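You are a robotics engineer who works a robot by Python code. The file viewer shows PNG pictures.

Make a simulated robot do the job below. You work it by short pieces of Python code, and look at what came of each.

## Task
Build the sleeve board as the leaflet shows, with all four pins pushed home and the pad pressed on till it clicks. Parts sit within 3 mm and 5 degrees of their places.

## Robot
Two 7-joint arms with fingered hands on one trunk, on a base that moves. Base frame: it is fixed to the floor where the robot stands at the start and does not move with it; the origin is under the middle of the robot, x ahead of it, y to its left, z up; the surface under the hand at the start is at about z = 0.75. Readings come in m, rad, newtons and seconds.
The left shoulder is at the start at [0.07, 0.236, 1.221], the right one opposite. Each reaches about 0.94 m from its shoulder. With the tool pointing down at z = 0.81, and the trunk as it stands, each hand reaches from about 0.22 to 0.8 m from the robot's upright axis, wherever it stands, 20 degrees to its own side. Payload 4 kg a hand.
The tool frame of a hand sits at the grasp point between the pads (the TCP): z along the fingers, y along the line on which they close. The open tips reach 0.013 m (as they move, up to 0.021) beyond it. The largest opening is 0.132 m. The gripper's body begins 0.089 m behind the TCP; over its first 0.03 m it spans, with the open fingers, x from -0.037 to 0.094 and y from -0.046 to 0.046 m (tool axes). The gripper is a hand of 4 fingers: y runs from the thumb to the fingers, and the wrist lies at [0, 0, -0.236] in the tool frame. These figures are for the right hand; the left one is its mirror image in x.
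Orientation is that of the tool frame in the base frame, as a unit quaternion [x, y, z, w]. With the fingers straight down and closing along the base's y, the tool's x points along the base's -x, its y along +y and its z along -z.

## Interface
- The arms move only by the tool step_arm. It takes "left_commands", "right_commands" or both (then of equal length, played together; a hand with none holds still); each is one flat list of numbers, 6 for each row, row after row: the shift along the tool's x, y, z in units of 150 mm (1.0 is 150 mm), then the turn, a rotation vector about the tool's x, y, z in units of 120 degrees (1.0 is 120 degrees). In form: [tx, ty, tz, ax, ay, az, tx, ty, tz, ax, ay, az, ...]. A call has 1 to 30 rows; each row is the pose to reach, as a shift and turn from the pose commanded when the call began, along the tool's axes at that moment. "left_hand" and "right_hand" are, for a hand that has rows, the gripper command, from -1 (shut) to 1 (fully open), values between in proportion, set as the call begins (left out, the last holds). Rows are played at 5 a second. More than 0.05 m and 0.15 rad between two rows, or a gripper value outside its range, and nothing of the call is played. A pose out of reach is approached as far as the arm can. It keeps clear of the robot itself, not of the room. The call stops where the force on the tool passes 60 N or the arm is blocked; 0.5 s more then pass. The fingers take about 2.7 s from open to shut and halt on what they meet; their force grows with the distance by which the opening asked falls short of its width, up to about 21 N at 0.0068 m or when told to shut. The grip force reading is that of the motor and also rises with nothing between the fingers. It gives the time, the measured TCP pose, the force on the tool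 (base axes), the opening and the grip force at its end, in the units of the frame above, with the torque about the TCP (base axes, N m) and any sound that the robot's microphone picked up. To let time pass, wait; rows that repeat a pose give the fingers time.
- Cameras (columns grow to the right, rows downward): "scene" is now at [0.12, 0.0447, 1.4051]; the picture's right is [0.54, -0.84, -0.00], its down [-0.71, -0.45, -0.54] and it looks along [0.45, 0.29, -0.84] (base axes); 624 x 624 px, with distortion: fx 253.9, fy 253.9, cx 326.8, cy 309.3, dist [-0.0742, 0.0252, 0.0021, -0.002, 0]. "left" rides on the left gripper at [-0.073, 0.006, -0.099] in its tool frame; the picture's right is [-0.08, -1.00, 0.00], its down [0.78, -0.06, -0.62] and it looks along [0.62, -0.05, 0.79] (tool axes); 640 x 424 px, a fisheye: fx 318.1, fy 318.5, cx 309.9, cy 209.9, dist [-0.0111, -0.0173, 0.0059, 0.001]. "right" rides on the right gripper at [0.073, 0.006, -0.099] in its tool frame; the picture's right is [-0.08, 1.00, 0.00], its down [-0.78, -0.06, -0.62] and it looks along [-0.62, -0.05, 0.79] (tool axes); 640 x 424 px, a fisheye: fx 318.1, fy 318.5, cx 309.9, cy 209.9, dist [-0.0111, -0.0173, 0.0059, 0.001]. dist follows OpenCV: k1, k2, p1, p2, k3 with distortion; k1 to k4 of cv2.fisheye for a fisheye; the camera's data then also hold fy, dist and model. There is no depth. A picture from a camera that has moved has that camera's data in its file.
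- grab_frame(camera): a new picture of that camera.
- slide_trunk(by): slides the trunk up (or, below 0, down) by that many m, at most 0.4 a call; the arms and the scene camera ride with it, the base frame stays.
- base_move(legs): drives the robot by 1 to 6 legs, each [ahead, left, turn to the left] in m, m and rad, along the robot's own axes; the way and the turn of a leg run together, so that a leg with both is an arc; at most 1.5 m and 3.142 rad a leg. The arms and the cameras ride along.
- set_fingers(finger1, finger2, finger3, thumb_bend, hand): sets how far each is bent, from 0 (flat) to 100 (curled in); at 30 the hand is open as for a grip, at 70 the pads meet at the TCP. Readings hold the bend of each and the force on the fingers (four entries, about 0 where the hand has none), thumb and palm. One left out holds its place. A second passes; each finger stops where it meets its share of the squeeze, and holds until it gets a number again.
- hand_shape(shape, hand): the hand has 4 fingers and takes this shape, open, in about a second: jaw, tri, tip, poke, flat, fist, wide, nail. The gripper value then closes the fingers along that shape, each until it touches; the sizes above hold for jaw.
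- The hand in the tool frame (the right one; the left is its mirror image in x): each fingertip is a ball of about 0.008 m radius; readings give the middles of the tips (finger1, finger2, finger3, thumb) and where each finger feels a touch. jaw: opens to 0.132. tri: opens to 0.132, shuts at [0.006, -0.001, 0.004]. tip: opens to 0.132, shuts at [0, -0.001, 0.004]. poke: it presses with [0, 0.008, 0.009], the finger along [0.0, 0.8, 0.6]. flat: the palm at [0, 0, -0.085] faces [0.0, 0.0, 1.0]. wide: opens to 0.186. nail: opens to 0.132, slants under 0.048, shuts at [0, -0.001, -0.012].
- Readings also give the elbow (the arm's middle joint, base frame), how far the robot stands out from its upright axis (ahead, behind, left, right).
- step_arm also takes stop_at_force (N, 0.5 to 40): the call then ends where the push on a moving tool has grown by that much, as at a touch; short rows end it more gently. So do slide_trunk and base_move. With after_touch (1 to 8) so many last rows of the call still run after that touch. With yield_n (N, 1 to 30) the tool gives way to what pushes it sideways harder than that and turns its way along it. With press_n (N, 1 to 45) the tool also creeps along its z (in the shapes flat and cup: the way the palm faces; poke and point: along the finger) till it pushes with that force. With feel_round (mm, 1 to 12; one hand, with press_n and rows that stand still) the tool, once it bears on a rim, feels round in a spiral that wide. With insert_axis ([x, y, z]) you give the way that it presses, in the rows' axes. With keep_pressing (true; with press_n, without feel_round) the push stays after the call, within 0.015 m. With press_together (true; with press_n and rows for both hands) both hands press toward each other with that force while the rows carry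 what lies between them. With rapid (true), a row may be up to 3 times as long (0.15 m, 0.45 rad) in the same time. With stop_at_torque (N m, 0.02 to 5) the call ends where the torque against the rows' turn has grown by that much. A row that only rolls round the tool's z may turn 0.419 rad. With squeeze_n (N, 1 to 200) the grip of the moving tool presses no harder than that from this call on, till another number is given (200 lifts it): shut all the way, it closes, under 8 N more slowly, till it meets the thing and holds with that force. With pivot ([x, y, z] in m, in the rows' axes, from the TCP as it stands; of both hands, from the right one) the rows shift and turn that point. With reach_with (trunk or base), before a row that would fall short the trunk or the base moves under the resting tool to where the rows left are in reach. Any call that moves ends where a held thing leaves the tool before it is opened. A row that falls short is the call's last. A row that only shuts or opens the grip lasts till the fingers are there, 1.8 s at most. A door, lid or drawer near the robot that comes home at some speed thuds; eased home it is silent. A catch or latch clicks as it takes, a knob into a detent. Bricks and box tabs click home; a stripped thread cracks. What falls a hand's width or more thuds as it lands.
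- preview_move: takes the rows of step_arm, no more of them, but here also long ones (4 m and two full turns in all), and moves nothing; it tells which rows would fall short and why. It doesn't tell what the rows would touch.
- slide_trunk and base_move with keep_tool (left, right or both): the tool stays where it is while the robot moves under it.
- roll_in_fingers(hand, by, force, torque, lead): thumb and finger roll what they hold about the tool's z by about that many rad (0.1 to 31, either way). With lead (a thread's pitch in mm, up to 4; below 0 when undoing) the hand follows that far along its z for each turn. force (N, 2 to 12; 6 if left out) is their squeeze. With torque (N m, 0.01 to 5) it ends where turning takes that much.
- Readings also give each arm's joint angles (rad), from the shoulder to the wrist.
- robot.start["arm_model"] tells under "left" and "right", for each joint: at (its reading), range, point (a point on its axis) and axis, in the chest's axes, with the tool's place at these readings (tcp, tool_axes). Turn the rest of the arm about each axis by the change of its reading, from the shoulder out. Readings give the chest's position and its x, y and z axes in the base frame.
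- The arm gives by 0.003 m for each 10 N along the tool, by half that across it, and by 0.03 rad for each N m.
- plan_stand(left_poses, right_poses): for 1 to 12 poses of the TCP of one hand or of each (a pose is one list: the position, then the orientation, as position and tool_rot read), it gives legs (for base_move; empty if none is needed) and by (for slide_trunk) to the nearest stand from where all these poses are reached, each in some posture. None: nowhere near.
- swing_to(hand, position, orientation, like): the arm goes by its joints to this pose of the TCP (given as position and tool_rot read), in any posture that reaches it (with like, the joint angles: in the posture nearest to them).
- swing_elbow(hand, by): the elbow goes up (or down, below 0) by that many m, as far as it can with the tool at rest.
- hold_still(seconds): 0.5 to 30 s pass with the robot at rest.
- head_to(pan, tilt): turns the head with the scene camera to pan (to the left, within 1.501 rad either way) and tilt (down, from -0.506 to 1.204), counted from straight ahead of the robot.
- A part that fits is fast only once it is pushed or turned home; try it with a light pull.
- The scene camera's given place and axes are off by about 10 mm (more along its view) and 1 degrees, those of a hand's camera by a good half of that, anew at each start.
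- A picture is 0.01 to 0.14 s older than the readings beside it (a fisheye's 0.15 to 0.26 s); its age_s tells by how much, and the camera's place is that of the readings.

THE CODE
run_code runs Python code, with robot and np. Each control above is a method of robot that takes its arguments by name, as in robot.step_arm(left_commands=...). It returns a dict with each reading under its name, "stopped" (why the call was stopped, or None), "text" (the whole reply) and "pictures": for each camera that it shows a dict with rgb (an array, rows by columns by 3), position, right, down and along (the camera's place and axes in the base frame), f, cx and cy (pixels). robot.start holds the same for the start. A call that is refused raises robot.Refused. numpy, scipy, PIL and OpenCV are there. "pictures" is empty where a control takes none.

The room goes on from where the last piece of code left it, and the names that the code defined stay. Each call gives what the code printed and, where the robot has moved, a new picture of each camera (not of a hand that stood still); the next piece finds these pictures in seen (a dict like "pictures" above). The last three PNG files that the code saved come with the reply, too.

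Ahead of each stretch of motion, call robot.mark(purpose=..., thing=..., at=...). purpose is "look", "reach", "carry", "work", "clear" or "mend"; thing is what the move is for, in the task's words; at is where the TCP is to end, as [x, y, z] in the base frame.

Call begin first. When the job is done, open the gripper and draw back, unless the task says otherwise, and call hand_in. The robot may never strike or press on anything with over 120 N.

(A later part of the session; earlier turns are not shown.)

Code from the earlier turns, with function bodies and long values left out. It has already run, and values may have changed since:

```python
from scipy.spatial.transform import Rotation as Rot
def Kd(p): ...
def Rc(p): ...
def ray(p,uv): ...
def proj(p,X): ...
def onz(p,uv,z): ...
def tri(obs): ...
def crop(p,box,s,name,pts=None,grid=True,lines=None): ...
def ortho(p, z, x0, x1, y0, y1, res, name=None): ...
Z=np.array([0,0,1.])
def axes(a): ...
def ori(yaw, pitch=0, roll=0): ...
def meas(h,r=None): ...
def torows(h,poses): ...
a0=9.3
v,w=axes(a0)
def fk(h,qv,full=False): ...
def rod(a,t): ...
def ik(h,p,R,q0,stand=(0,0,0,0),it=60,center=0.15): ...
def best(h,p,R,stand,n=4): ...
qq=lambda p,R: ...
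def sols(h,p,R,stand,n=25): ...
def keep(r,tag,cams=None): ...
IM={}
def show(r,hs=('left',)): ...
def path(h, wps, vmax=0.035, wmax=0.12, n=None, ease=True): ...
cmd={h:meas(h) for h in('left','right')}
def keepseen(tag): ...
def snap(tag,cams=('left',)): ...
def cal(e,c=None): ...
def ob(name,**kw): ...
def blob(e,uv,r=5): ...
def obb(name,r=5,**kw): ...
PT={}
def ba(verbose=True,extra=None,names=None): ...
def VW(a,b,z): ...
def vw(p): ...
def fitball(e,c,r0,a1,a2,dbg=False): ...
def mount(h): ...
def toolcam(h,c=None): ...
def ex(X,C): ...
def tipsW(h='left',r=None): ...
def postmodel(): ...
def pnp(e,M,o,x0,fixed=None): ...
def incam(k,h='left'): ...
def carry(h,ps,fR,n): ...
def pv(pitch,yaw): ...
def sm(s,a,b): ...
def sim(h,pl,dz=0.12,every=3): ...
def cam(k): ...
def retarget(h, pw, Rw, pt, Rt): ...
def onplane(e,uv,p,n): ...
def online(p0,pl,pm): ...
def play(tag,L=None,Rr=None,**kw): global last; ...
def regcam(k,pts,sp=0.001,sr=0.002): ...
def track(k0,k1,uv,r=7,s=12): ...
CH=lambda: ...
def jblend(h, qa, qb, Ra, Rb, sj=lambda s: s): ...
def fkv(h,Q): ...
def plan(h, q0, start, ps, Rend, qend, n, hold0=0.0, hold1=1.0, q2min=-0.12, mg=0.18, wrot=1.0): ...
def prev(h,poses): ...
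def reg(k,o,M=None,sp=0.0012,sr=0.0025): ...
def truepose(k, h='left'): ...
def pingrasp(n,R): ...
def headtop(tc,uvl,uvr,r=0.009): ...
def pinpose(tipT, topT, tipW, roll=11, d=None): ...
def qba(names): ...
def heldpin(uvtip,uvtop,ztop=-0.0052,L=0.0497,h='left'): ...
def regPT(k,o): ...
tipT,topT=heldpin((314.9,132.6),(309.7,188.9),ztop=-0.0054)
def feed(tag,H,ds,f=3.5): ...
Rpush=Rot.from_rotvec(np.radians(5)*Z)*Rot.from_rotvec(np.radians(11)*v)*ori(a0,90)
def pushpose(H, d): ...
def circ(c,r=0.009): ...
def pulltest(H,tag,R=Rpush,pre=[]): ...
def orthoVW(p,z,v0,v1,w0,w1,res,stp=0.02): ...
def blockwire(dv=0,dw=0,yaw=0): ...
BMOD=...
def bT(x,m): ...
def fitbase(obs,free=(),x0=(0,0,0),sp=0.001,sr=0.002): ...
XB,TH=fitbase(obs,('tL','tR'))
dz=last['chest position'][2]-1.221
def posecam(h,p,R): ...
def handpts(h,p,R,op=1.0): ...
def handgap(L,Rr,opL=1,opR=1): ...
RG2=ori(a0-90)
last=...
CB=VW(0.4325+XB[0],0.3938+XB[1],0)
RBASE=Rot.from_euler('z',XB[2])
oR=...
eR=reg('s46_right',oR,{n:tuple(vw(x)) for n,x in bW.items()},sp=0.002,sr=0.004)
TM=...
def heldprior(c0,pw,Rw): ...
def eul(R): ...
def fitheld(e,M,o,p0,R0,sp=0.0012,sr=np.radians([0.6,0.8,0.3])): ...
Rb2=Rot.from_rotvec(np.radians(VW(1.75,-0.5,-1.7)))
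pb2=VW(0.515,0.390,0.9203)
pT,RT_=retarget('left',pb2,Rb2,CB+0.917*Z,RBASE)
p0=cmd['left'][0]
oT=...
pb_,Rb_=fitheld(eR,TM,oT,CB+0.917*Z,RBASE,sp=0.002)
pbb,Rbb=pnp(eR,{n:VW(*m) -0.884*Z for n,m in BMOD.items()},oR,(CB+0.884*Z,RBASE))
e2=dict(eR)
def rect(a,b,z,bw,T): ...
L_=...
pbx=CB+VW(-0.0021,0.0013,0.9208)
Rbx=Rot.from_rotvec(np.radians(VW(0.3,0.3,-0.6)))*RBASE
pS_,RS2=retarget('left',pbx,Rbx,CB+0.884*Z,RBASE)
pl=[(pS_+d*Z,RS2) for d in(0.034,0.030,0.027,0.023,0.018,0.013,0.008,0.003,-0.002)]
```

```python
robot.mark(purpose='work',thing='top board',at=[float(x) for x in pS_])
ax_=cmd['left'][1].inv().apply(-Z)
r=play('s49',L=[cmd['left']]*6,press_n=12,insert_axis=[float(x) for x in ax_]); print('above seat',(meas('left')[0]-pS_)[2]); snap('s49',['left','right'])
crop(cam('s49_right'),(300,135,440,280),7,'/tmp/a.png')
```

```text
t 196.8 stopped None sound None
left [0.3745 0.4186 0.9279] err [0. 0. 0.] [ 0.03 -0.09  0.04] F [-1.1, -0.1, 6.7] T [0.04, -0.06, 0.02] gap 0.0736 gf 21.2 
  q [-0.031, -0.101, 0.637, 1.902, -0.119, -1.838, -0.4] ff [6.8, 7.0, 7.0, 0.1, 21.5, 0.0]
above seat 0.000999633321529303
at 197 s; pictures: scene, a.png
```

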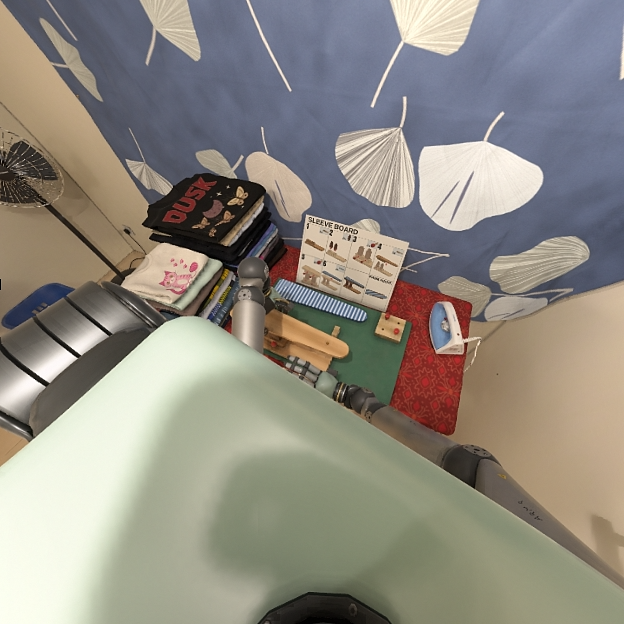

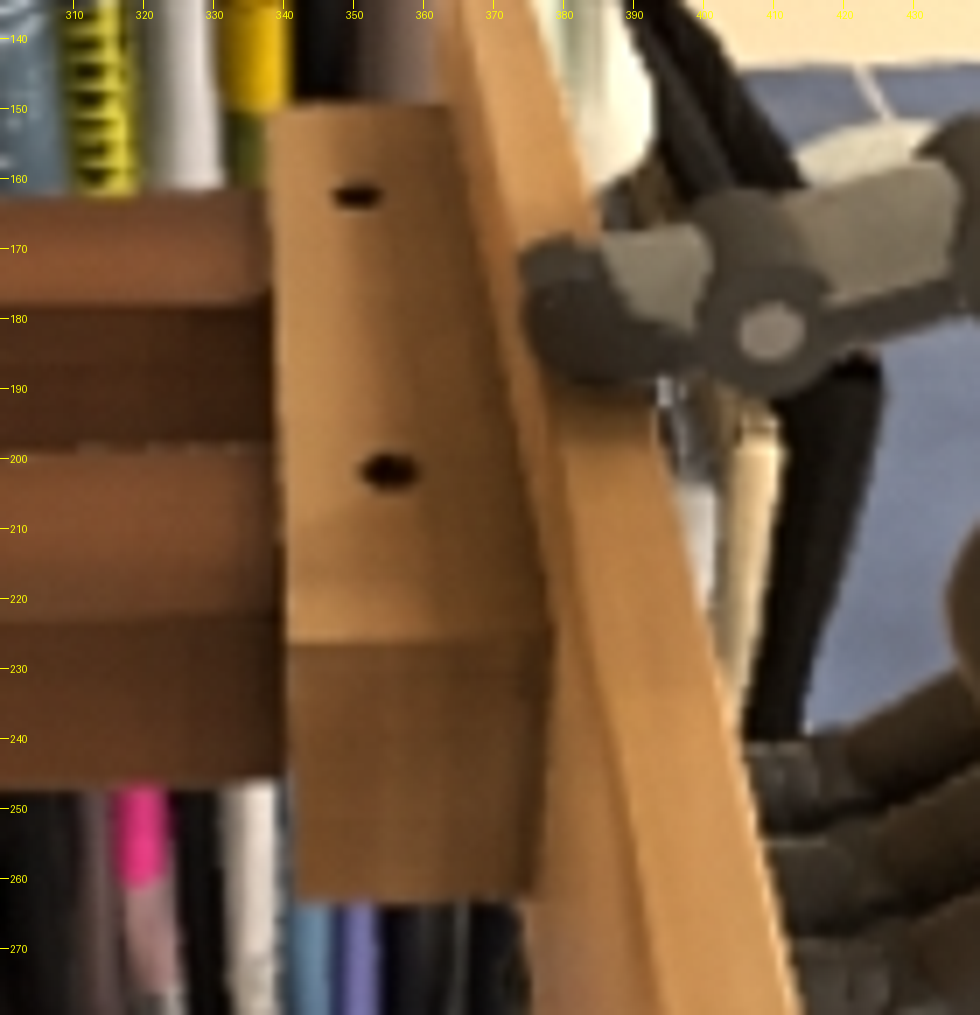

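```python
vB=RBASE.apply(v); wB=RBASE.apply(w); aB=a0+np.degrees(XB[2])
HU={'L':bT(XB,(-0.022,0.04,0.898)),'R':bT(XB,(-0.022,-0.04,0.898))}
print({k:vw(x) for k,x in HU.items()}, 'tipT',tipT,'topT',topT, 'Rpush',[np.round(vw(Rpush.apply(a)),2) for a in np.eye(3)])
qh=[-0.648,0.466,-0.52,1.384,1.162,0.506,2.243]
for dz_ in(0.10,0.14,0.17,0.20,0.235):
    print('dz',dz_)
    for n,H in HU.items():
        for d,up,ro in((0.05,0,0),(0.05,0,-15),(0.05,10,0),(0.05,10,-15)):
            R=ori(aB,90+up); R=Rot.from_rotvec(np.radians(ro)*vB)*R
            q,e,m,el=ik('left',H-vB*d,R,qh,(0,0,0,dz_)); print('  ',n,up,ro,np.round(q,2),round(e,3),round(m,2),np.round(vw(el),2))
    for n in('pFL','pNR'):
        for yaw,pi in((45,0),(20,10),(0,10),(0,20)):
            R=ori(a0+yaw,pi); q,e,m,el=ik('left',pingrasp(n,R),R,[0.8,-0.1,0.3,0.8,0,-1,1.8],(0,0,0,dz_)); print('  ',n,yaw,pi,np.round(q,2),round(e,3),round(m,2),np.round(vw(el),2))
```

```text
{'L': array([0.4178, 0.4359, 0.898 ]), 'R': array([0.415 , 0.3559, 0.898 ])} tipT [-0.0014 -0.0015  0.0442] topT [-0.002   0.0009 -0.0054] Rpush [array([-0.02,  0.19, -0.98]), array([-0.09,  0.98,  0.19]), array([ 1.  ,  0.09, -0.  ])]
dz 0.1
   L 0 0 [-1.04  0.8  -0.22  1.76  1.08  0.44  2.53] 0.0 0.11 [-0.04  0.5   1.17]
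   L 0 -15 [-1.08  0.65 -0.03  1.79  0.84  0.53  2.7 ] 0.0 0.07 [-0.08  0.47  1.16]
   L 10 0 [-0.94  0.52 -0.02  1.63  0.87  0.75  2.47] 0.0 0.22 [-0.08  0.43  1.11]
   L 10 -15 [-0.95  0.39  0.11  1.69  0.66  0.76  2.6 ] 0.0 0.21 [-0.1   0.4   1.11]
   R 0 0 [-0.96  0.77 -0.4   1.89  1.11  0.39  2.32] 0.0 0.2 [-0.04  0.48  1.15]
   R 0 -15 [-0.97  0.74 -0.37  1.9   1.07  0.41  2.56] 0.0 0.18 [-0.05  0.48  1.15]
   R 10 0 [-0.9   0.53 -0.24  1.75  0.97  0.67  2.32] 0.0 0.25 [-0.08  0.43  1.11]
   R 10 -15 [-0.92  0.47 -0.19  1.77  0.91  0.66  2.53] 0.0 0.24 [-0.09  0.41  1.1 ]
   pFL 45 0 [ 0.73 -0.19 -0.18  0.79  0.47 -1.54  2.3 ] 0.0 0.22 [0.35 0.11 1.09]
   pFL 20 10 [ 0.6  -0.11 -0.35  1.02  0.35 -1.51  2.09] 0.0 0.29 [0.32 0.14 1.05]
   pFL 0 10 [ 0.56 -0.1  -0.27  1.09  0.12 -1.5   1.9 ] 0.0 0.31 [0.31 0.15 1.04]
   pFL 0 20 [ 0.45 -0.03 -0.39  1.25  0.19 -1.38  1.93] 0.0 0.37 [0.28 0.17 1.02]
   pNR 45 0 [ 0.62 -0.22 -0.34  0.96  0.58 -1.62  2.34] 0.0 0.18 [0.31 0.1  1.06]
   pNR 20 10 [ 0.52 -0.13 -0.51  1.14  0.45 -1.57  2.14] 0.0 0.27 [0.29 0.13 1.04]
   pNR 0 10 [ 0.48 -0.12 -0.42  1.21  0.22 -1.55  1.95] 0.0 0.28 [0.28 0.14 1.03]
   pNR 0 20 [ 0.4  -0.04 -0.57  1.34  0.32 -1.43  1.98] 0.0 0.37 [0.26 0.17 1.01]
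dz 0.14
   L 0 0 [-0.95  0.66 -0.17  1.63  0.94  0.56  2.5 ] 0.0 0.2 [-0.06  0.46  1.17]
   L 0 -15 [-0.98  0.52  0.02  1.66  0.68  0.63  2.63] 0.0 0.18 [-0.09  0.43  1.16]
   L 10 0 [-0.83  0.44 -0.01  1.48  0.8   0.85  2.46] 0.0 0.32 [-0.07  0.4   1.12]
   L 10 -15 [-0.85  0.33  0.13  1.53  0.58  0.86  2.57] 0.0 0.31 [-0.09  0.37  1.12]
   R 0 0 [-0.89  0.65 -0.36  1.75  1.01  0.48  2.33] 0.0 0.26 [-0.06  0.45  1.16]
   R 0 -15 [-0.91  0.6  -0.3   1.76  0.93  0.51  2.56] 0.0 0.24 [-0.07  0.44  1.16]
   R 10 0 [-0.82  0.44 -0.21  1.59  0.91  0.77  2.34] 0.0 0.33 [-0.07  0.4   1.12]
   R 10 -15 [-0.84  0.36 -0.14  1.62  0.81  0.77  2.52] 0.0 0.31 [-0.09  0.38  1.12]
   pFL 45 0 [ 0.75 -0.19 -0.12  0.64  0.35 -1.41  2.39] 0.0 0.21 [0.35 0.11 1.13]
   pFL 20 10 [ 0.6  -0.13 -0.32  0.9   0.27 -1.39  2.15] 0.0 0.28 [0.32 0.14 1.09]
   pFL 0 10 [ 0.57 -0.1  -0.26  0.97  0.06 -1.38  1.95] 0.0 0.3 [0.31 0.15 1.08]
   pFL 0 20 [ 0.45 -0.04 -0.39  1.14  0.15 -1.27  1.97] 0.0 0.36 [0.28 0.17 1.06]
   pNR 45 0 [ 0.61 -0.24 -0.27  0.85  0.45 -1.49  2.43] 0.0 0.16 [0.31 0.1  1.1 ]
   pNR 20 10 [ 0.51 -0.15 -0.47  1.03  0.36 -1.45  2.21] 0.0 0.25 [0.29 0.13 1.08]
   pNR 0 10 [ 0.47 -0.13 -0.4   1.1   0.15 -1.44  2.01] 0.0 0.27 [0.28 0.14 1.07]
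   pNR 0 20 [ 0.39 -0.05 -0.55  1.24  0.26 -1.32  2.02] 0.0 0.35 [0.26 0.16 1.05]
dz 0.17
   L 0 0 [-0.87  0.58 -0.14  1.52  0.86  0.64  2.48] 0.0 0.28 [-0.06  0.44  1.18]
   L 0 -15 [-0.9   0.46  0.04  1.55  0.6   0.71  2.6 ] 0.0 0.25 [-0.08  0.41  1.17]
   L 10 0 [-0.75  0.38  0.01  1.35  0.75  0.93  2.45] 0.0 0.4 [-0.06  0.38  1.13]
   L 10 -15 [-0.77  0.29  0.15  1.41  0.52  0.94  2.55] 0.0 0.38 [-0.08  0.36  1.13]
   R 0 0 [-0.84  0.56 -0.33  1.63  0.94  0.55  2.33] 0.0 0.32 [-0.06  0.43  1.17]
   R 0 -15 [-0.86  0.51 -0.25  1.65  0.84  0.59  2.55] 0.0 0.29 [-0.07  0.42  1.17]
   R 10 0 [-0.75  0.37 -0.18  1.46  0.86  0.85  2.35] 0.0 0.4 [-0.07  0.37  1.13]
   R 10 -15 [-0.77  0.29 -0.1   1.5   0.74  0.85  2.51] 0.0 0.38 [-0.08  0.35  1.13]
   pFL 45 0 [ 0.81 -0.19 -0.09  0.46  0.22 -1.28  2.5 ] 0.0 0.21 [0.36 0.11 1.18]
   pFL 20 10 [ 0.62 -0.13 -0.3   0.78  0.2  -1.29  2.21] 0.0 0.27 [0.32 0.13 1.13]
   pFL 0 10 [ 0.59 -0.1  -0.26  0.85  0.02 -1.28  1.99] 0.0 0.3 [0.32 0.15 1.12]
   pFL 0 20 [ 0.46 -0.04 -0.39  1.04  0.12 -1.18  2.  ] 0.0 0.36 [0.29 0.17 1.09]
   pNR 45 0 [ 0.63 -0.25 -0.22  0.73  0.36 -1.39  2.49] 0.0 0.15 [0.32 0.1  1.14]
   pNR 20 10 [ 0.52 -0.16 -0.44  0.93  0.28 -1.36  2.27] 0.0 0.24 [0.29 0.12 1.11]
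   pNR 0 10 [ 0.48 -0.13 -0.4   1.    0.09 -1.35  2.06] 0.0 0.27 [0.28 0.14 1.1 ]
   pNR 0 20 [ 0.39 -0.06 -0.55  1.14  0.22 -1.24  2.06] 0.0 0.34 [0.26 0.16 1.08]
dz 0.2
   L 0 0 [-0.79  0.51 -0.12  1.39  0.79  0.72  2.46] 0.0 0.36 [-0.06  0.42  1.18]
   L 0 -15 [-0.82  0.4   0.06  1.43  0.53  0.78  2.57] 0.0 0.33 [-0.07  0.39  1.18]
   L 10 0 [-0.66  0.33  0.04  1.2   0.7   1.03  2.44] 0.0 0.49 [-0.04  0.36  1.14]
   L 10 -15 [-0.68  0.25  0.17  1.27  0.47  1.02  2.52] 0.0 0.47 [-0.06  0.34  1.14]
   R 0 0 [-0.78  0.49 -0.31  1.51  0.89  0.63  2.34] 0.0 0.38 [-0.06  0.41  1.18]
   R 0 -15 [-0.8   0.43 -0.2   1.53  0.76  0.67  2.53] 0.0 0.35 [-0.07  0.39  1.17]
   R 10 0 [-0.68  0.3  -0.15  1.32  0.82  0.94  2.35] 0.0 0.47 [-0.06  0.35  1.14]
   R 10 -15 [-0.7   0.23 -0.05  1.36  0.68  0.94  2.5 ] 0.0 0.45 [-0.07  0.33  1.14]
   pFL 45 0 [ 0.97 -0.17 -0.11  0.07 -0.   -1.05  2.73] 0.007 0.04 [0.38 0.12 1.22]
   pFL 20 10 [ 0.67 -0.14 -0.3   0.61  0.13 -1.17  2.28] 0.0 0.26 [0.33 0.13 1.17]
   pFL 0 10 [ 0.63 -0.11 -0.27  0.69 -0.01 -1.17  2.03] 0.0 0.3 [0.33 0.14 1.16]
   pFL 0 20 [ 0.49 -0.05 -0.39  0.91  0.09 -1.08  2.04] 0.0 0.35 [0.29 0.16 1.13]
   pNR 45 0 [ 0.68 -0.26 -0.18  0.56  0.28 -1.27  2.55] 0.0 0.14 [0.33 0.09 1.18]
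   pNR 20 10 [ 0.54 -0.18 -0.43  0.8   0.21 -1.26  2.34] 0.0 0.23 [0.3  0.12 1.14]
   pNR 0 10 [ 0.51 -0.14 -0.4   0.88  0.04 -1.25  2.11] 0.0 0.26 [0.29 0.13 1.13]
   pNR 0 20 [ 0.41 -0.07 -0.55  1.03  0.18 -1.15  2.11] 0.0 0.33 [0.26 0.16 1.11]
dz 0.235
   L 0 0 [-0.7   0.43 -0.09  1.23  0.72  0.83  2.45] 0.0 0.46 [-0.04  0.39  1.19]
   L 0 -15 [-0.72  0.35  0.07  1.27  0.47  0.88  2.53] 0.0 0.43 [-0.06  0.37  1.19]
   L 10 0 [-0.55  0.28  0.08  1.    0.63  1.15  2.41] 0.0 0.59 [-0.02  0.34  1.15]
   L 10 -15 [-0.58  0.23  0.19  1.08  0.41  1.13  2.48] 0.0 0.52 [-0.03  0.33  1.15]
   R 0 0 [-0.7   0.4  -0.27  1.34  0.83  0.73  2.35] 0.0 0.46 [-0.05  0.38  1.19]
   R 0 -15 [-0.72  0.34 -0.15  1.37  0.68  0.77  2.51] 0.0 0.43 [-0.06  0.37  1.19]
   R 10 0 [-0.58  0.23 -0.09  1.13  0.76  1.06  2.36] 0.0 0.57 [-0.03  0.32  1.15]
   R 10 -15 [-0.61  0.17  0.01  1.19  0.6   1.05  2.48] 0.0 0.53 [-0.05  0.31  1.15]
   pFL 45 0 [ 0.95 -0.17 -0.12  0.03 -0.   -0.99  2.73] 0.026 0.0 [0.36 0.12 1.24]
   pFL 20 10 [ 0.86 -0.18 -0.32  0.15 -0.   -0.9   2.44] 0.002 0.12 [0.37 0.11 1.25]
   pFL 0 10 [ 0.74 -0.13 -0.28  0.38 -0.04 -0.97  2.07] 0.0 0.27 [0.35 0.13 1.22]
   pFL 0 20 [ 0.54 -0.08 -0.4   0.72  0.07 -0.95  2.07] 0.0 0.33 [0.3  0.15 1.17]
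   pNR 45 0 [ 0.8  -0.23 -0.21  0.25  0.   -1.08  2.83] 0.004 0.17 [0.37 0.09 1.27]
   pNR 20 10 [ 0.61 -0.2  -0.42  0.59  0.13 -1.12  2.42] 0.0 0.2 [0.31 0.11 1.19]
   pNR 0 10 [ 0.56 -0.15 -0.41  0.69 -0.   -1.12  2.17] 0.0 0.25 [0.3  0.13 1.18]
   pNR 0 20 [ 0.44 -0.09 -0.55  0.87  0.14 -1.03  2.16] 0.0 0.31 [0.27 0.15 1.15]
at 197 s; pictures: none, as the robot has not moved
```

```python
p0,R0=cmd['left']
pup=p0+VW(0.012,-0.005,0.045); Rup=Rot.from_rotvec(-np.radians(6)*w)*R0
pl=[(p0,R0),(p0+0.001*Z,R0),(p0+0.002*Z,R0)]+[(p0+0.010*Z,R0),(p0+VW(0.002,0,0.024),Rot.from_rotvec(-np.radians(1)*w)*R0),(p0+VW(0.007,-0.002,0.038),Rot.from_rotvec(-np.radians(4)*w)*R0),(pup,Rup)]
if prev('left',pl):
    robot.mark(purpose='clear',thing='top board',at=[float(x) for x in pup])
    r=play('s50',L=pl,left_hand=0.6); snap('s50',['left','right'])
    crop(cam('s50_right'),(300,135,440,280),7,'/tmp/a.png')
```

```text
every row is in reach
t 200.8 stopped None sound None
left [0.3866 0.415  0.966 ] err [-0.6 -0.6 -6.9] [-0.06 -0.13 -0.09] F [-0.4, 0.1, 0.7] T [-0.02, -0.01, 0.0] gap 0.106 gf 0.0 
  q [-0.016, -0.157, 0.67, 2.033, -0.11, -1.854, -0.454] ff [0.0, 0.1, 0.1, 0.0, 0.0, 0.0]
at 201 s; pictures: scene, left, a.png
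```

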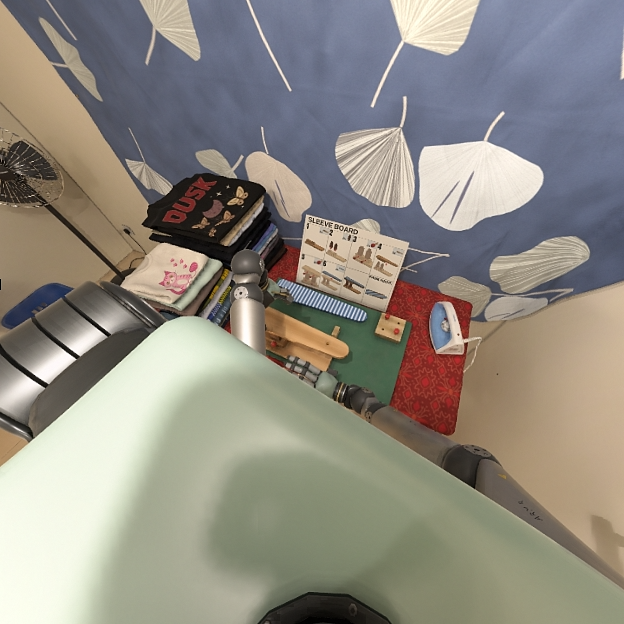

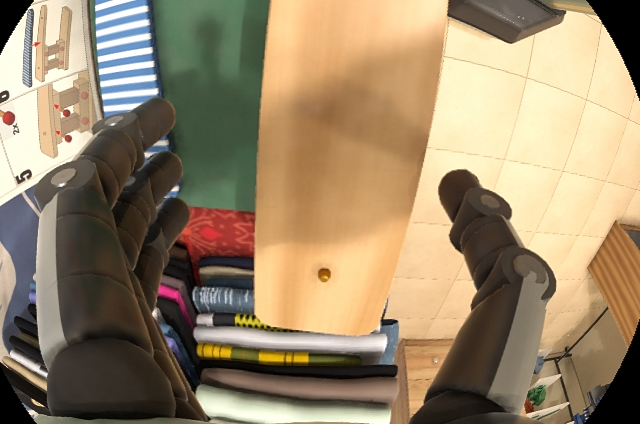

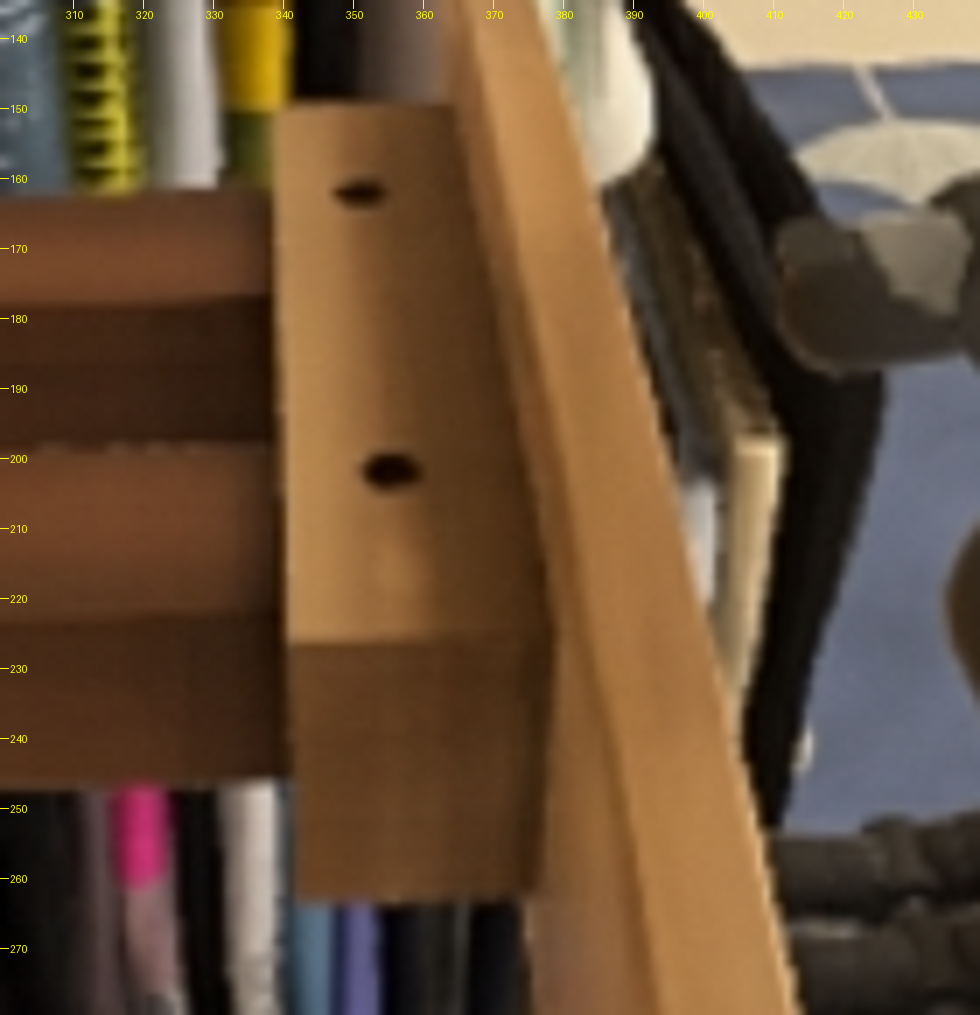

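```python
cmd['left']=(meas('left')[0]-0.0012*Z,cmd['left'][1])
def pingrasp2(n,R,z=0.8055): return np.array([PT[n][0],PT[n][1],z])-R.apply([0,-0.001,0.0045])
RP=ori(a0,18); pP=pingrasp2('pFL',RP); print(vw(pP))
qe=ik('left',pP+0.035*Z,RP,[0.54,-0.08,-0.4,0.72,0.07,-0.95,2.07],(0,0,0,dz)); print(qe)
s_=vw(cmd['left'][0]); e_=vw(pP)
plL=plan('left',last['left_joint angles'],cmd['left'],[(0,*s_),(0.25,0.51,0.30,0.985),(0.6,0.62,0.13,0.955),(0.85,e_[0]-0.003,e_[1]+0.008,0.885),(1,e_[0],e_[1],e_[2]+0.035)],RP,qe[0],20,hold1=0.92)
prev('left',plL+[(pP,RP)])
for n in['pNR']:
    p2=pingrasp2(n,RP); prev('left',plL[:-4]+[(p2+0.04*Z,RP),(p2,RP)])
```

```text
[0.6791 0.0036 0.8098]
(array([ 0.5198, -0.0244, -0.4243,  0.8859, -0.0477, -1.1092,  2.1879]), np.float64(5.887867654593055e-14), np.float64(0.37705171132448634), array([0.2711, 0.2169, 1.1684]))
max step 0.039 0.097 miss 0.0001
0 [0.453 0.345 0.968] z [ 0.12 -0.02 -0.99] y [0.99 0.01 0.11] [-0.03 -0.14  0.64  2.04 -0.09 -1.85 -0.39] [0.12 0.19 1.11]
3 [0.49  0.319 0.983] z [ 0.16 -0.01 -0.99] y [0.95 0.27 0.15] [-0.01 -0.09  0.5   2.02 -0.01 -1.83 -0.06] [0.13 0.2  1.11]
6 [0.536 0.269 0.983] z [ 0.18 -0.03 -0.98] y [0.84 0.53 0.14] [ 0.05 -0.04  0.33  1.93  0.07 -1.79  0.33] [0.16 0.21 1.11]
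9 [0.591 0.183 0.968] z [ 0.21 -0.07 -0.97] y [0.66 0.74 0.09] [ 0.15 -0.03  0.12  1.75  0.15 -1.68  0.74] [0.19 0.2  1.12]
12 [0.638 0.095 0.942] z [ 0.25 -0.07 -0.97] y [0.43 0.9  0.04] [ 0.27 -0.05 -0.08  1.5   0.22 -1.51  1.14] [0.23 0.18 1.13]
15 [0.674 0.015 0.892] z [ 0.3  -0.04 -0.95] y [0.17 0.99 0.01] [ 0.42 -0.11 -0.23  1.13  0.28 -1.25  1.53] [0.27 0.15 1.15]
18 [0.679 0.004 0.851] z [ 0.31  0.   -0.95] y [-0.  1.  0.] [ 0.49 -0.13 -0.28  0.9   0.27 -1.11  1.79] [0.29 0.14 1.16]
19 [0.679 0.004 0.845] z [ 0.31  0.   -0.95] y [-0.  1.  0.] [ 0.49 -0.13 -0.28  0.88  0.25 -1.09  1.81] [0.29 0.14 1.17]
every row is in reach
left hand would fall short: row 17 (row 17: the arm would meet the robot's body; short by 0.043 m and 0.087 rad; another posture of the arm reaches the last pose; with reach_with the robot looks for a place from which the rows are in reach)
at 201 s; pictures: scene
```

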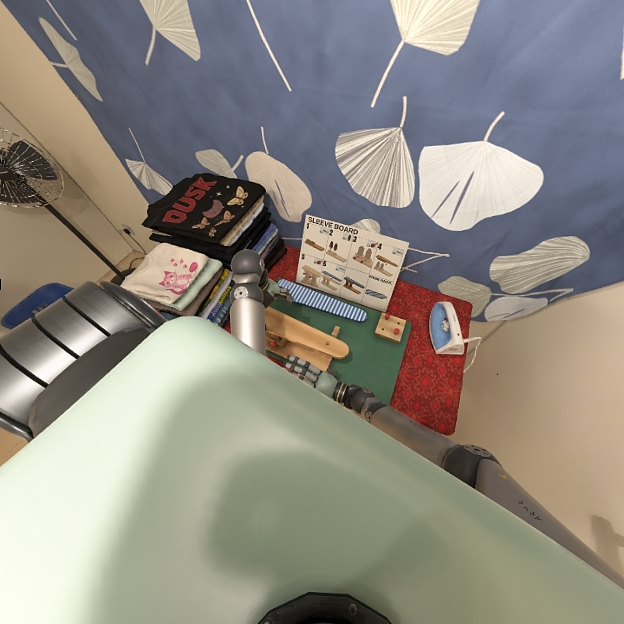

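```python
robot.mark(purpose='reach',thing='pin',at=[float(x) for x in pP])
last=robot.hand_shape(shape='tip',hand='left')
r=play('s51',L=plL,left_hand=-0.5); snap('s51',['left'])
e=cam('s51_left'); print(r['left_fingertips']); print(tipsW('left'))
def circz(c,r): return [c+r*(np.cos(a)*v+np.sin(a)*w) for a in np.linspace(0,2*np.pi,25)]
crop(e,(230,80,420,260),5,'/tmp/a.png',lines=[circz(np.r_[PT[n][:2],0.812],0.009) for n in('pFL','pNR')]+[circz(np.r_[PT['pFL'][:2],0.798],0.009)])
```

```text
t 206.8 stopped None sound None
left [0.6703 0.1134 0.8484] err [0.7 0.1 3.6] [-0.3  -0.04 -0.05] F [-0.7, -1.0, -0.2] T [-0.02, 0.01, 0.0] gap 0.0322 gf 0.0 
  q [0.499, -0.206, -0.155, 0.853, 0.44, -1.038, 1.536] ff [0.0, 0.0, 0.1, 0.0, 0.0, 0.1]
[[-0.0227, 0.1008, -0.01], [-0.0002, 0.0234, 0.0046], [0.0234, 0.0988, -0.009], [0.0004, -0.0269, 0.0032]]
[[ 0.6984  0.1045  0.8644]
 [ 0.6814  0.027   0.844 ]
 [ 0.6549  0.1024  0.8492]
 [ 0.6804 -0.0233  0.8454]]
at 207 s; pictures: scene, left, a.png
```

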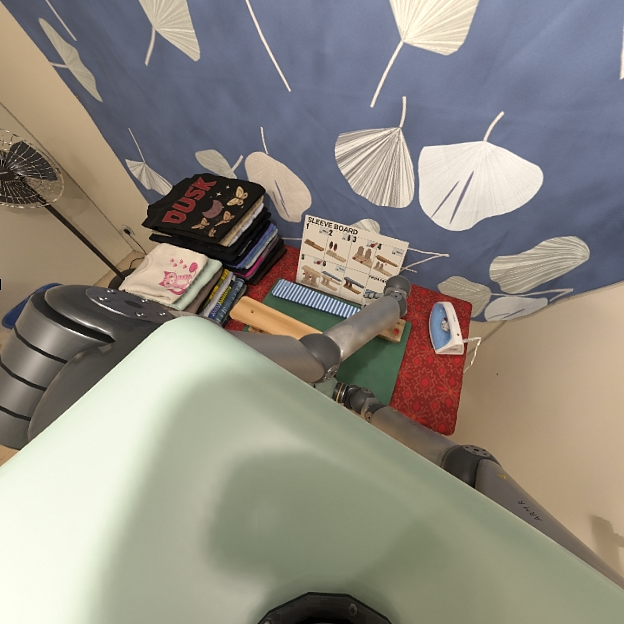

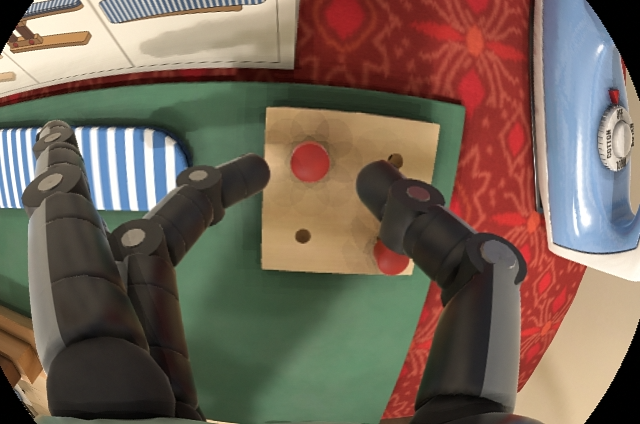

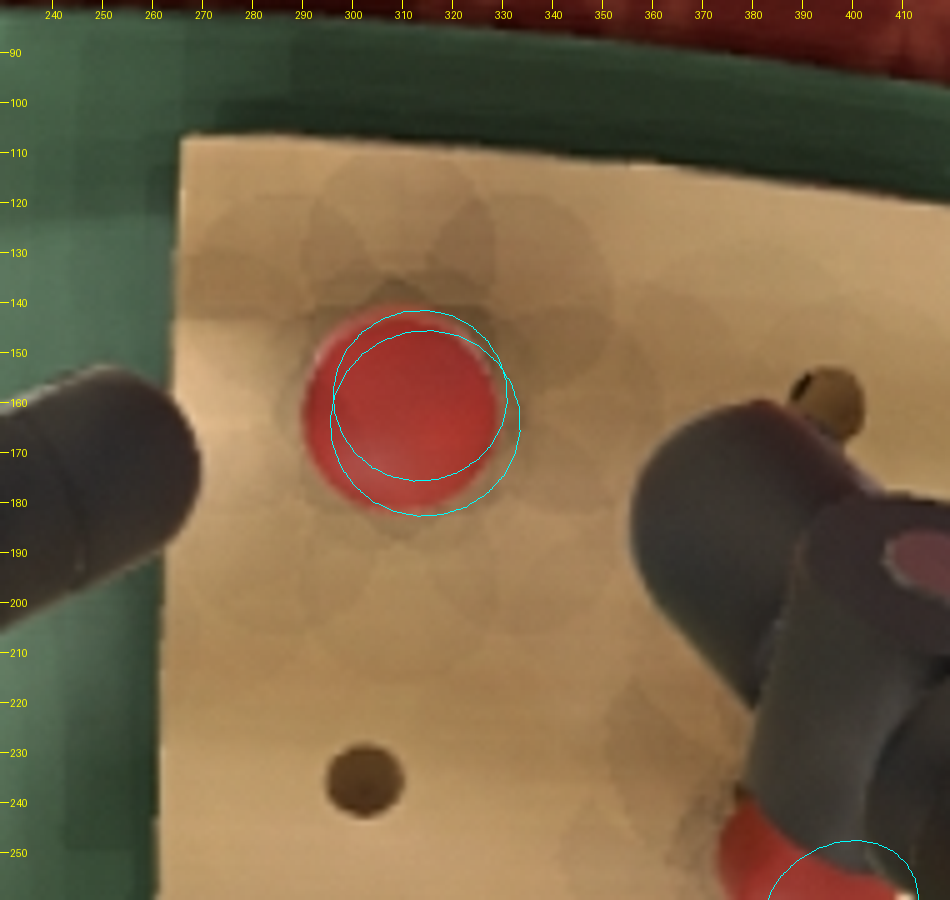

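```python
crop(e,(250,95,450,285),5,'/tmp/a.png',pts=[PT[n] for n in('hFL','hFR','hNL','hNR','holeNL')])
PT['holeFR']=VW(0.6799,-0.0474,0.786)
e=regPT('s51_left',dict(hFL=(265.8,106.6),hFR=(439.3,124.2),hNL=(261.7,268),holeNL=(302.4,235.5),holeFR=(394.8,160.4),pFL=(309.4,162.6)))
tp,tR=truepose('s51_left'); print('true-cmd',np.round(vw(tp-cmd['left'][0])*1000,1),eul(tR*cmd['left'][1].inv()))
print(vw(onz(e,(309.4,162.6),0.811)), vw(PT['pFL']))
```

```text
D [ 1.8  1.3 -1.4 -0.7  3.2 -0.9] res [-0.9  1.5  0.8 -0.3 -0.4 -0.4  0.2 -0.4  0.1  0.4  0.3 -0.8]
true-cmd [ 0.1 -0.9  4. ] [-0.31  0.06  0.16]
[0.6799 0.0027 0.811 ] [0.6805 0.0026 0.8115]
at 207 s; pictures: a.png
```

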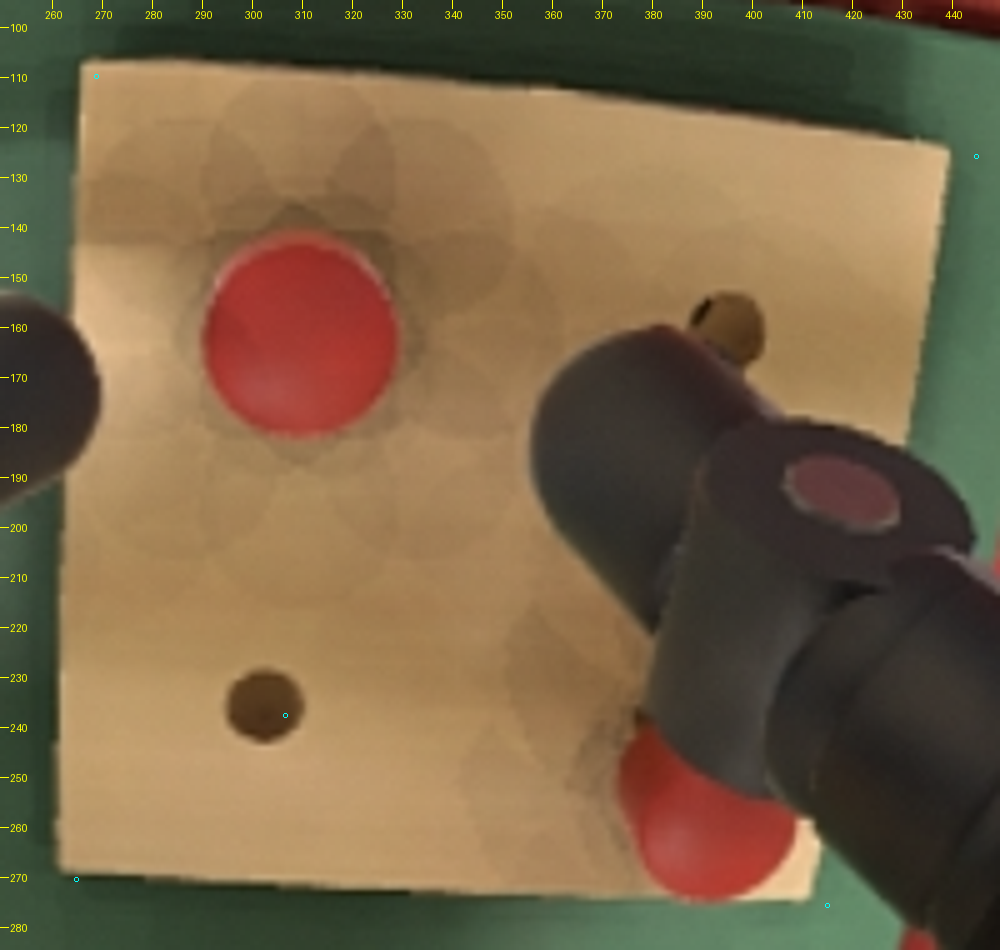

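```python
cmd['left']=(cmd['left'][0]+VW(0.0001,-0.0009,0.0035),cmd['left'][1])
pP=pingrasp2('pFL',RP)+VW(-0.0003,0.0005,0)
robot.mark(purpose='reach',thing='pin',at=[float(x) for x in pP])
r=play('s52',L=path('left',[(pP,RP)],n=4))
if not r['stopped'] and np.linalg.norm(r['left_ft_force'])<2.5:
    r=play('s52',L=[(pP,RP)],left_hand=-1); print(tipsW('left'))
    snap('s52',['left'])
    if 0.010<r['left_finger_gap']<0.022:
        robot.mark(purpose='carry',thing='pin',at=[float(x) for x in pP+0.045*Z])
        r=play('s53',L=[(pP+d*Z,RP) for d in(0.005,0.014,0.025,0.037,0.045)]); snap('s53',['left'])
        crop(cam('s53_left'),(250,100,380,240),7,'/tmp/a.png')
```

```text
t 207.9 stopped None sound None
left [0.67   0.1154 0.8101] err [0.8 1.6 0.3] [-0.32 -0.04  0.06] F [0.3, -0.3, 0.4] T [0.02, 0.03, 0.0] gap 0.0322 gf 0.0 
  q [0.562, -0.215, -0.099, 0.642, 0.368, -0.888, 1.588] ff [0.0, 0.0, 0.0, 0.0, 0.1, 0.1]
t 209.6 stopped None sound None
left [0.6698 0.1156 0.8103] err [0.6 1.8 0.5] [-0.32 -0.04  0.06] F [0.8, -0.5, -0.1] T [0.0, 0.0, -0.01] gap 0.0151 gf 20.9 
  q [0.56, -0.213, -0.099, 0.646, 0.368, -0.89, 1.587] ff [0.0, 18.9, 0.1, 0.0, 19.3, 0.1]
[[ 0.7015  0.0951  0.8187]
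 [ 0.6818  0.0188  0.8053]
 [ 0.6577  0.0933  0.8034]
 [ 0.6809 -0.0107  0.8071]]
t 211.1 stopped None sound None
left [0.6691 0.1153 0.8537] err [-0.1  1.5 -1.1] [-0.3  -0.04 -0.05] F [-0.9, 0.5, -0.4] T [0.0, 0.01, 0.0] gap 0.0151 gf 21.1 
  q [0.487, -0.209, -0.154, 0.89, 0.469, -1.059, 1.501] ff [0.0, 19.2, 0.0, 0.0, 19.1, 0.0]
at 211 s; pictures: scene, left, a.png
```

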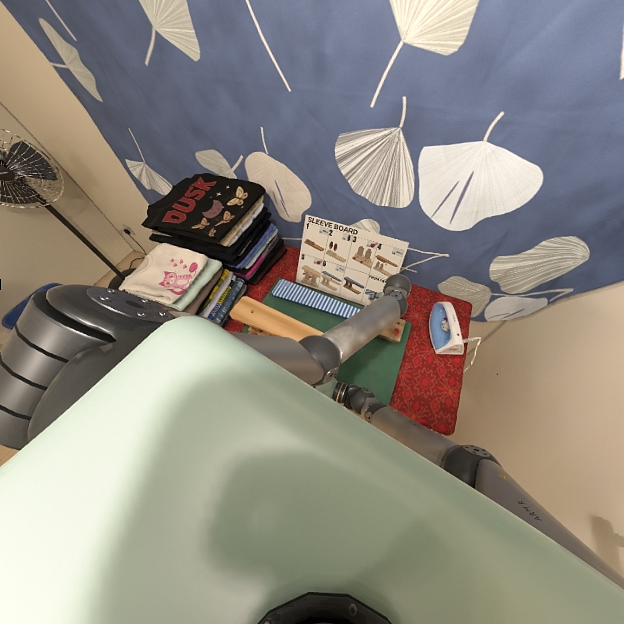

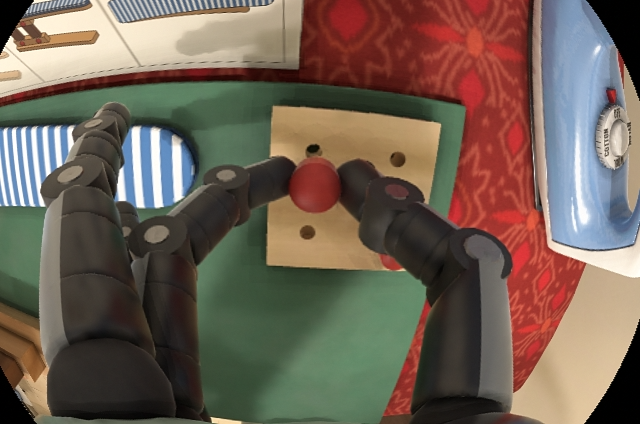

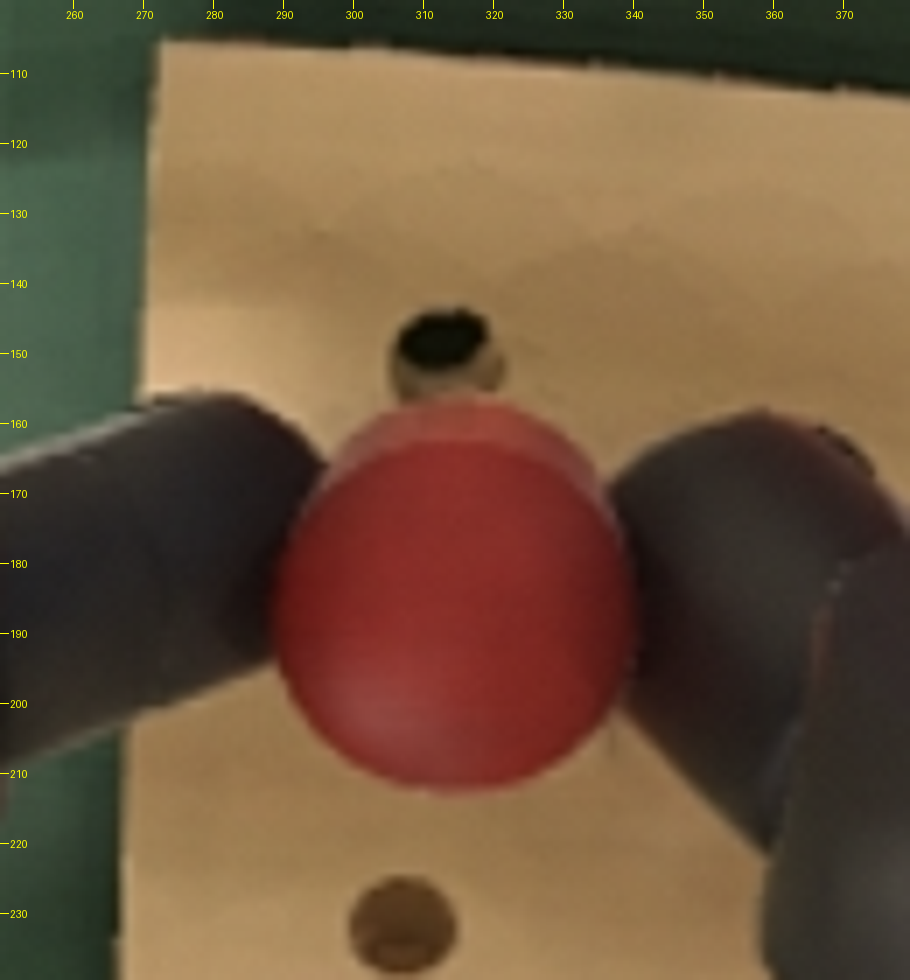

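```python
tc=toolcam('left')
axT=np.array([np.sin(np.radians(18)),-0.04,np.cos(np.radians(18))]); axT/=np.linalg.norm(axT)
topT=onplane(tc,(314.4,187.5),np.array([0,-0.001,0.0045])-0.0065*axT,axT); tipT=topT+0.0497*axT
print(topT,tipT,proj(tc,tipT))
def pinpose2(tipT,topT,tipW,roll,up=18):
    R=Rot.from_rotvec(np.radians(roll)*vB)*ori(aB,90+up); a=R.apply(np.array(tipT)-topT); a/=np.linalg.norm(a)
    c=np.cross(a,vB); R=Rot.from_rotvec(c/max(np.linalg.norm(c),1e-9)*np.arccos(np.clip(a@vB,-1,1)))*R
    return tipW-R.apply(tipT),R
pE,RE=pinpose2(tipT,topT,HU['R']-0.02*vB,-10); e_=vw(pE); print(e_)
qe=ik('left',pE,RE,[-0.5,0.1,0.1,1.0,0.6,1.2,2.45],(0,0,0,dz)); print(qe)
s_=vw(cmd['left'][0])
plL=plan('left',last['left_joint angles'],cmd['left'],[(0,*s_),(0.2,0.625,0.10,0.95),(0.42,0.50,0.28,1.01),(0.64,0.37,0.36,1.0),(0.83,0.328,0.365,0.935),(0.93,0.333,e_[1],e_[2]+0.005),(1,*e_)],RE,qe[0],28,hold1=0.97)
def boardgap(p,R,h='left',op=0.2,extra=None):
    a,ra=handpts(h,p,R,op)
    if h=='left' and last['left_shape']=='tip':
        a=np.vstack([a[[1,4]],a[6:],[p+R.apply([x,0.085,z_]) for x in(-0.023,0.023) for z_ in(0,-0.04)]]); ra=np.r_[ra[[1,4]],ra[6:],[0.011,0.013]*2]
    if extra is not None: a=np.vstack([a,p+R.apply(extra)]); ra=np.r_[ra,0.004]
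    loc=np.array([vw(RBASE.inv().apply(x-CB)) for x in a]); hw=np.clip(0.0465-(0.103-loc[:,1])*0.044,0.028,0.0465)
    d=np.c_[np.maximum(np.abs(loc[:,0])-hw,0),np.maximum(np.maximum(loc[:,1]-0.103,-0.317-loc[:,1]),0),np.maximum(np.abs(loc[:,2]-0.923)-0.007,0)]
    return round(float((np.linalg.norm(d,axis=1)-ra).min()),3)
print([boardgap(p,R,extra=tipT) for p,R in plL]); print(handgap(plL,[cmd['right']]*len(plL),0.2,0.9))
prev('left',plL+[(pE+0.05*vB,RE)])
```

```text
[-0.0005 -0.0009 -0.0022] [ 0.0148 -0.0029  0.0451] [314.9561 161.0128]
[0.3475 0.3593 0.898 ]
(array([-0.5201,  0.0505,  0.1899,  1.0291,  0.467 ,  1.307 ,  2.3157]), np.float64(8.034556008140656e-15), np.float64(0.451897337028872), array([-0.0715,  0.2618,  1.1382]))
max step 0.044 0.096 miss 0.0004
0 [0.677 0.009 0.863] z [ 0.36 -0.01 -0.93] y [ 0.01  1.   -0.01] [ 0.42 -0.18 -0.19  1.01  0.45 -1.07  1.52] [0.27 0.13 1.16]
3 [0.652 0.056 0.918] z [ 0.59 -0.05 -0.8 ] y [ 0.    1.   -0.06] [ 0.12 -0.06 -0.24  1.51  0.4  -0.99  1.57] [0.18 0.18 1.11]
6 [0.61  0.125 0.963] z [ 0.79 -0.03 -0.62] y [-0.02  1.   -0.08] [-0.18  0.01 -0.17  1.84  0.32 -0.75  1.62] [0.08 0.23 1.11]
9 [0.544 0.228 1.001] z [ 0.91  0.05 -0.41] y [-0.09  0.99 -0.06] [-0.5   0.08 -0.01  2.05  0.24 -0.42  1.72] [-0.02  0.27  1.14]
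12 [0.474 0.301 1.01 ] z [ 0.96  0.1  -0.25] y [-0.11  0.99 -0.06] [-0.75  0.1   0.13  2.07  0.19 -0.04  1.83] [-0.09  0.29  1.18]
15 [0.399 0.349 1.005] z [ 0.99  0.11 -0.1 ] y [-0.11  0.99 -0.07] [-0.92  0.06  0.23  1.97  0.16  0.35  1.93] [-0.14  0.29  1.22]
18 [0.354 0.362 0.99 ] z [1.   0.09 0.04] y [-0.08  0.99 -0.1 ] [-0.92  0.02  0.27  1.79  0.14  0.69  1.98] [-0.14  0.28  1.22]
21 [0.329 0.365 0.945] z [0.99 0.07 0.15] y [-0.05  0.99 -0.13] [-0.8   0.01  0.29  1.5   0.12  0.98  2.01] [-0.11  0.27  1.19]
24 [0.332 0.36  0.905] z [0.97 0.06 0.24] y [-0.02  0.99 -0.16] [-0.63  0.01  0.3   1.19  0.1   1.22  2.02] [-0.06  0.27  1.16]
27 [0.348 0.359 0.898] z [0.95 0.06 0.3 ] y [-0.    0.98 -0.17] [-0.54  0.03  0.31  1.07  0.09  1.31  2.03] [-0.03  0.27  1.14]
[0.143, 0.129, 0.113, 0.098, 0.086, 0.075, 0.065, 0.058, 0.057, 0.051, 0.047, 0.043, 0.042, 0.04, 0.038, 0.036, 0.039, 0.043, 0.043, 0.032, 0.022, 0.018, 0.018, 0.016, 0.018, 0.017, 0.015, 0.014]
[0.225 0.217 0.206 0.193 0.177 0.158 0.134 0.11  0.091 0.081 0.071 0.06  0.053 0.053 0.059 0.065 0.069 0.071 0.071 0.071 0.067 0.065 0.065 0.065 0.067 0.069
 0.07  0.07 ]
every row is in reach
at 211 s; pictures: scene
```

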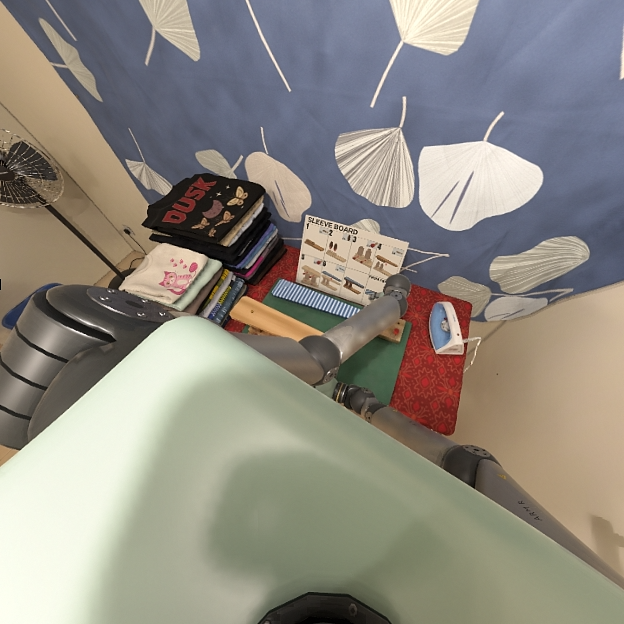

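```python
robot.mark(purpose='carry',thing='pin',at=[float(x) for x in pE])
r=play('s54',L=plL); snap('s54',['left','right'])
crop(cam('s54_left'),(130,60,420,260),4,'/tmp/a.png',pts=[HU['R'],HU['L']])
crop(cam('s54_right'),(300,90,420,240),7,'/tmp/b.png')
```

```text
t 217.7 stopped None sound None
left [0.2837 0.4131 0.8979] err [-1.2  2.3 -0.1] [0.17 0.18 0.01] F [0.5, -0.1, 0.2] T [-0.02, 0.0, 0.03] gap 0.0146 gf 21.1 
  q [-0.529, 0.038, 0.288, 1.059, 0.164, 1.311, 2.08] ff [0.0, 18.8, 0.1, 0.1, 18.7, 0.1]
at 218 s; pictures: scene, left, a.png, b.png
```

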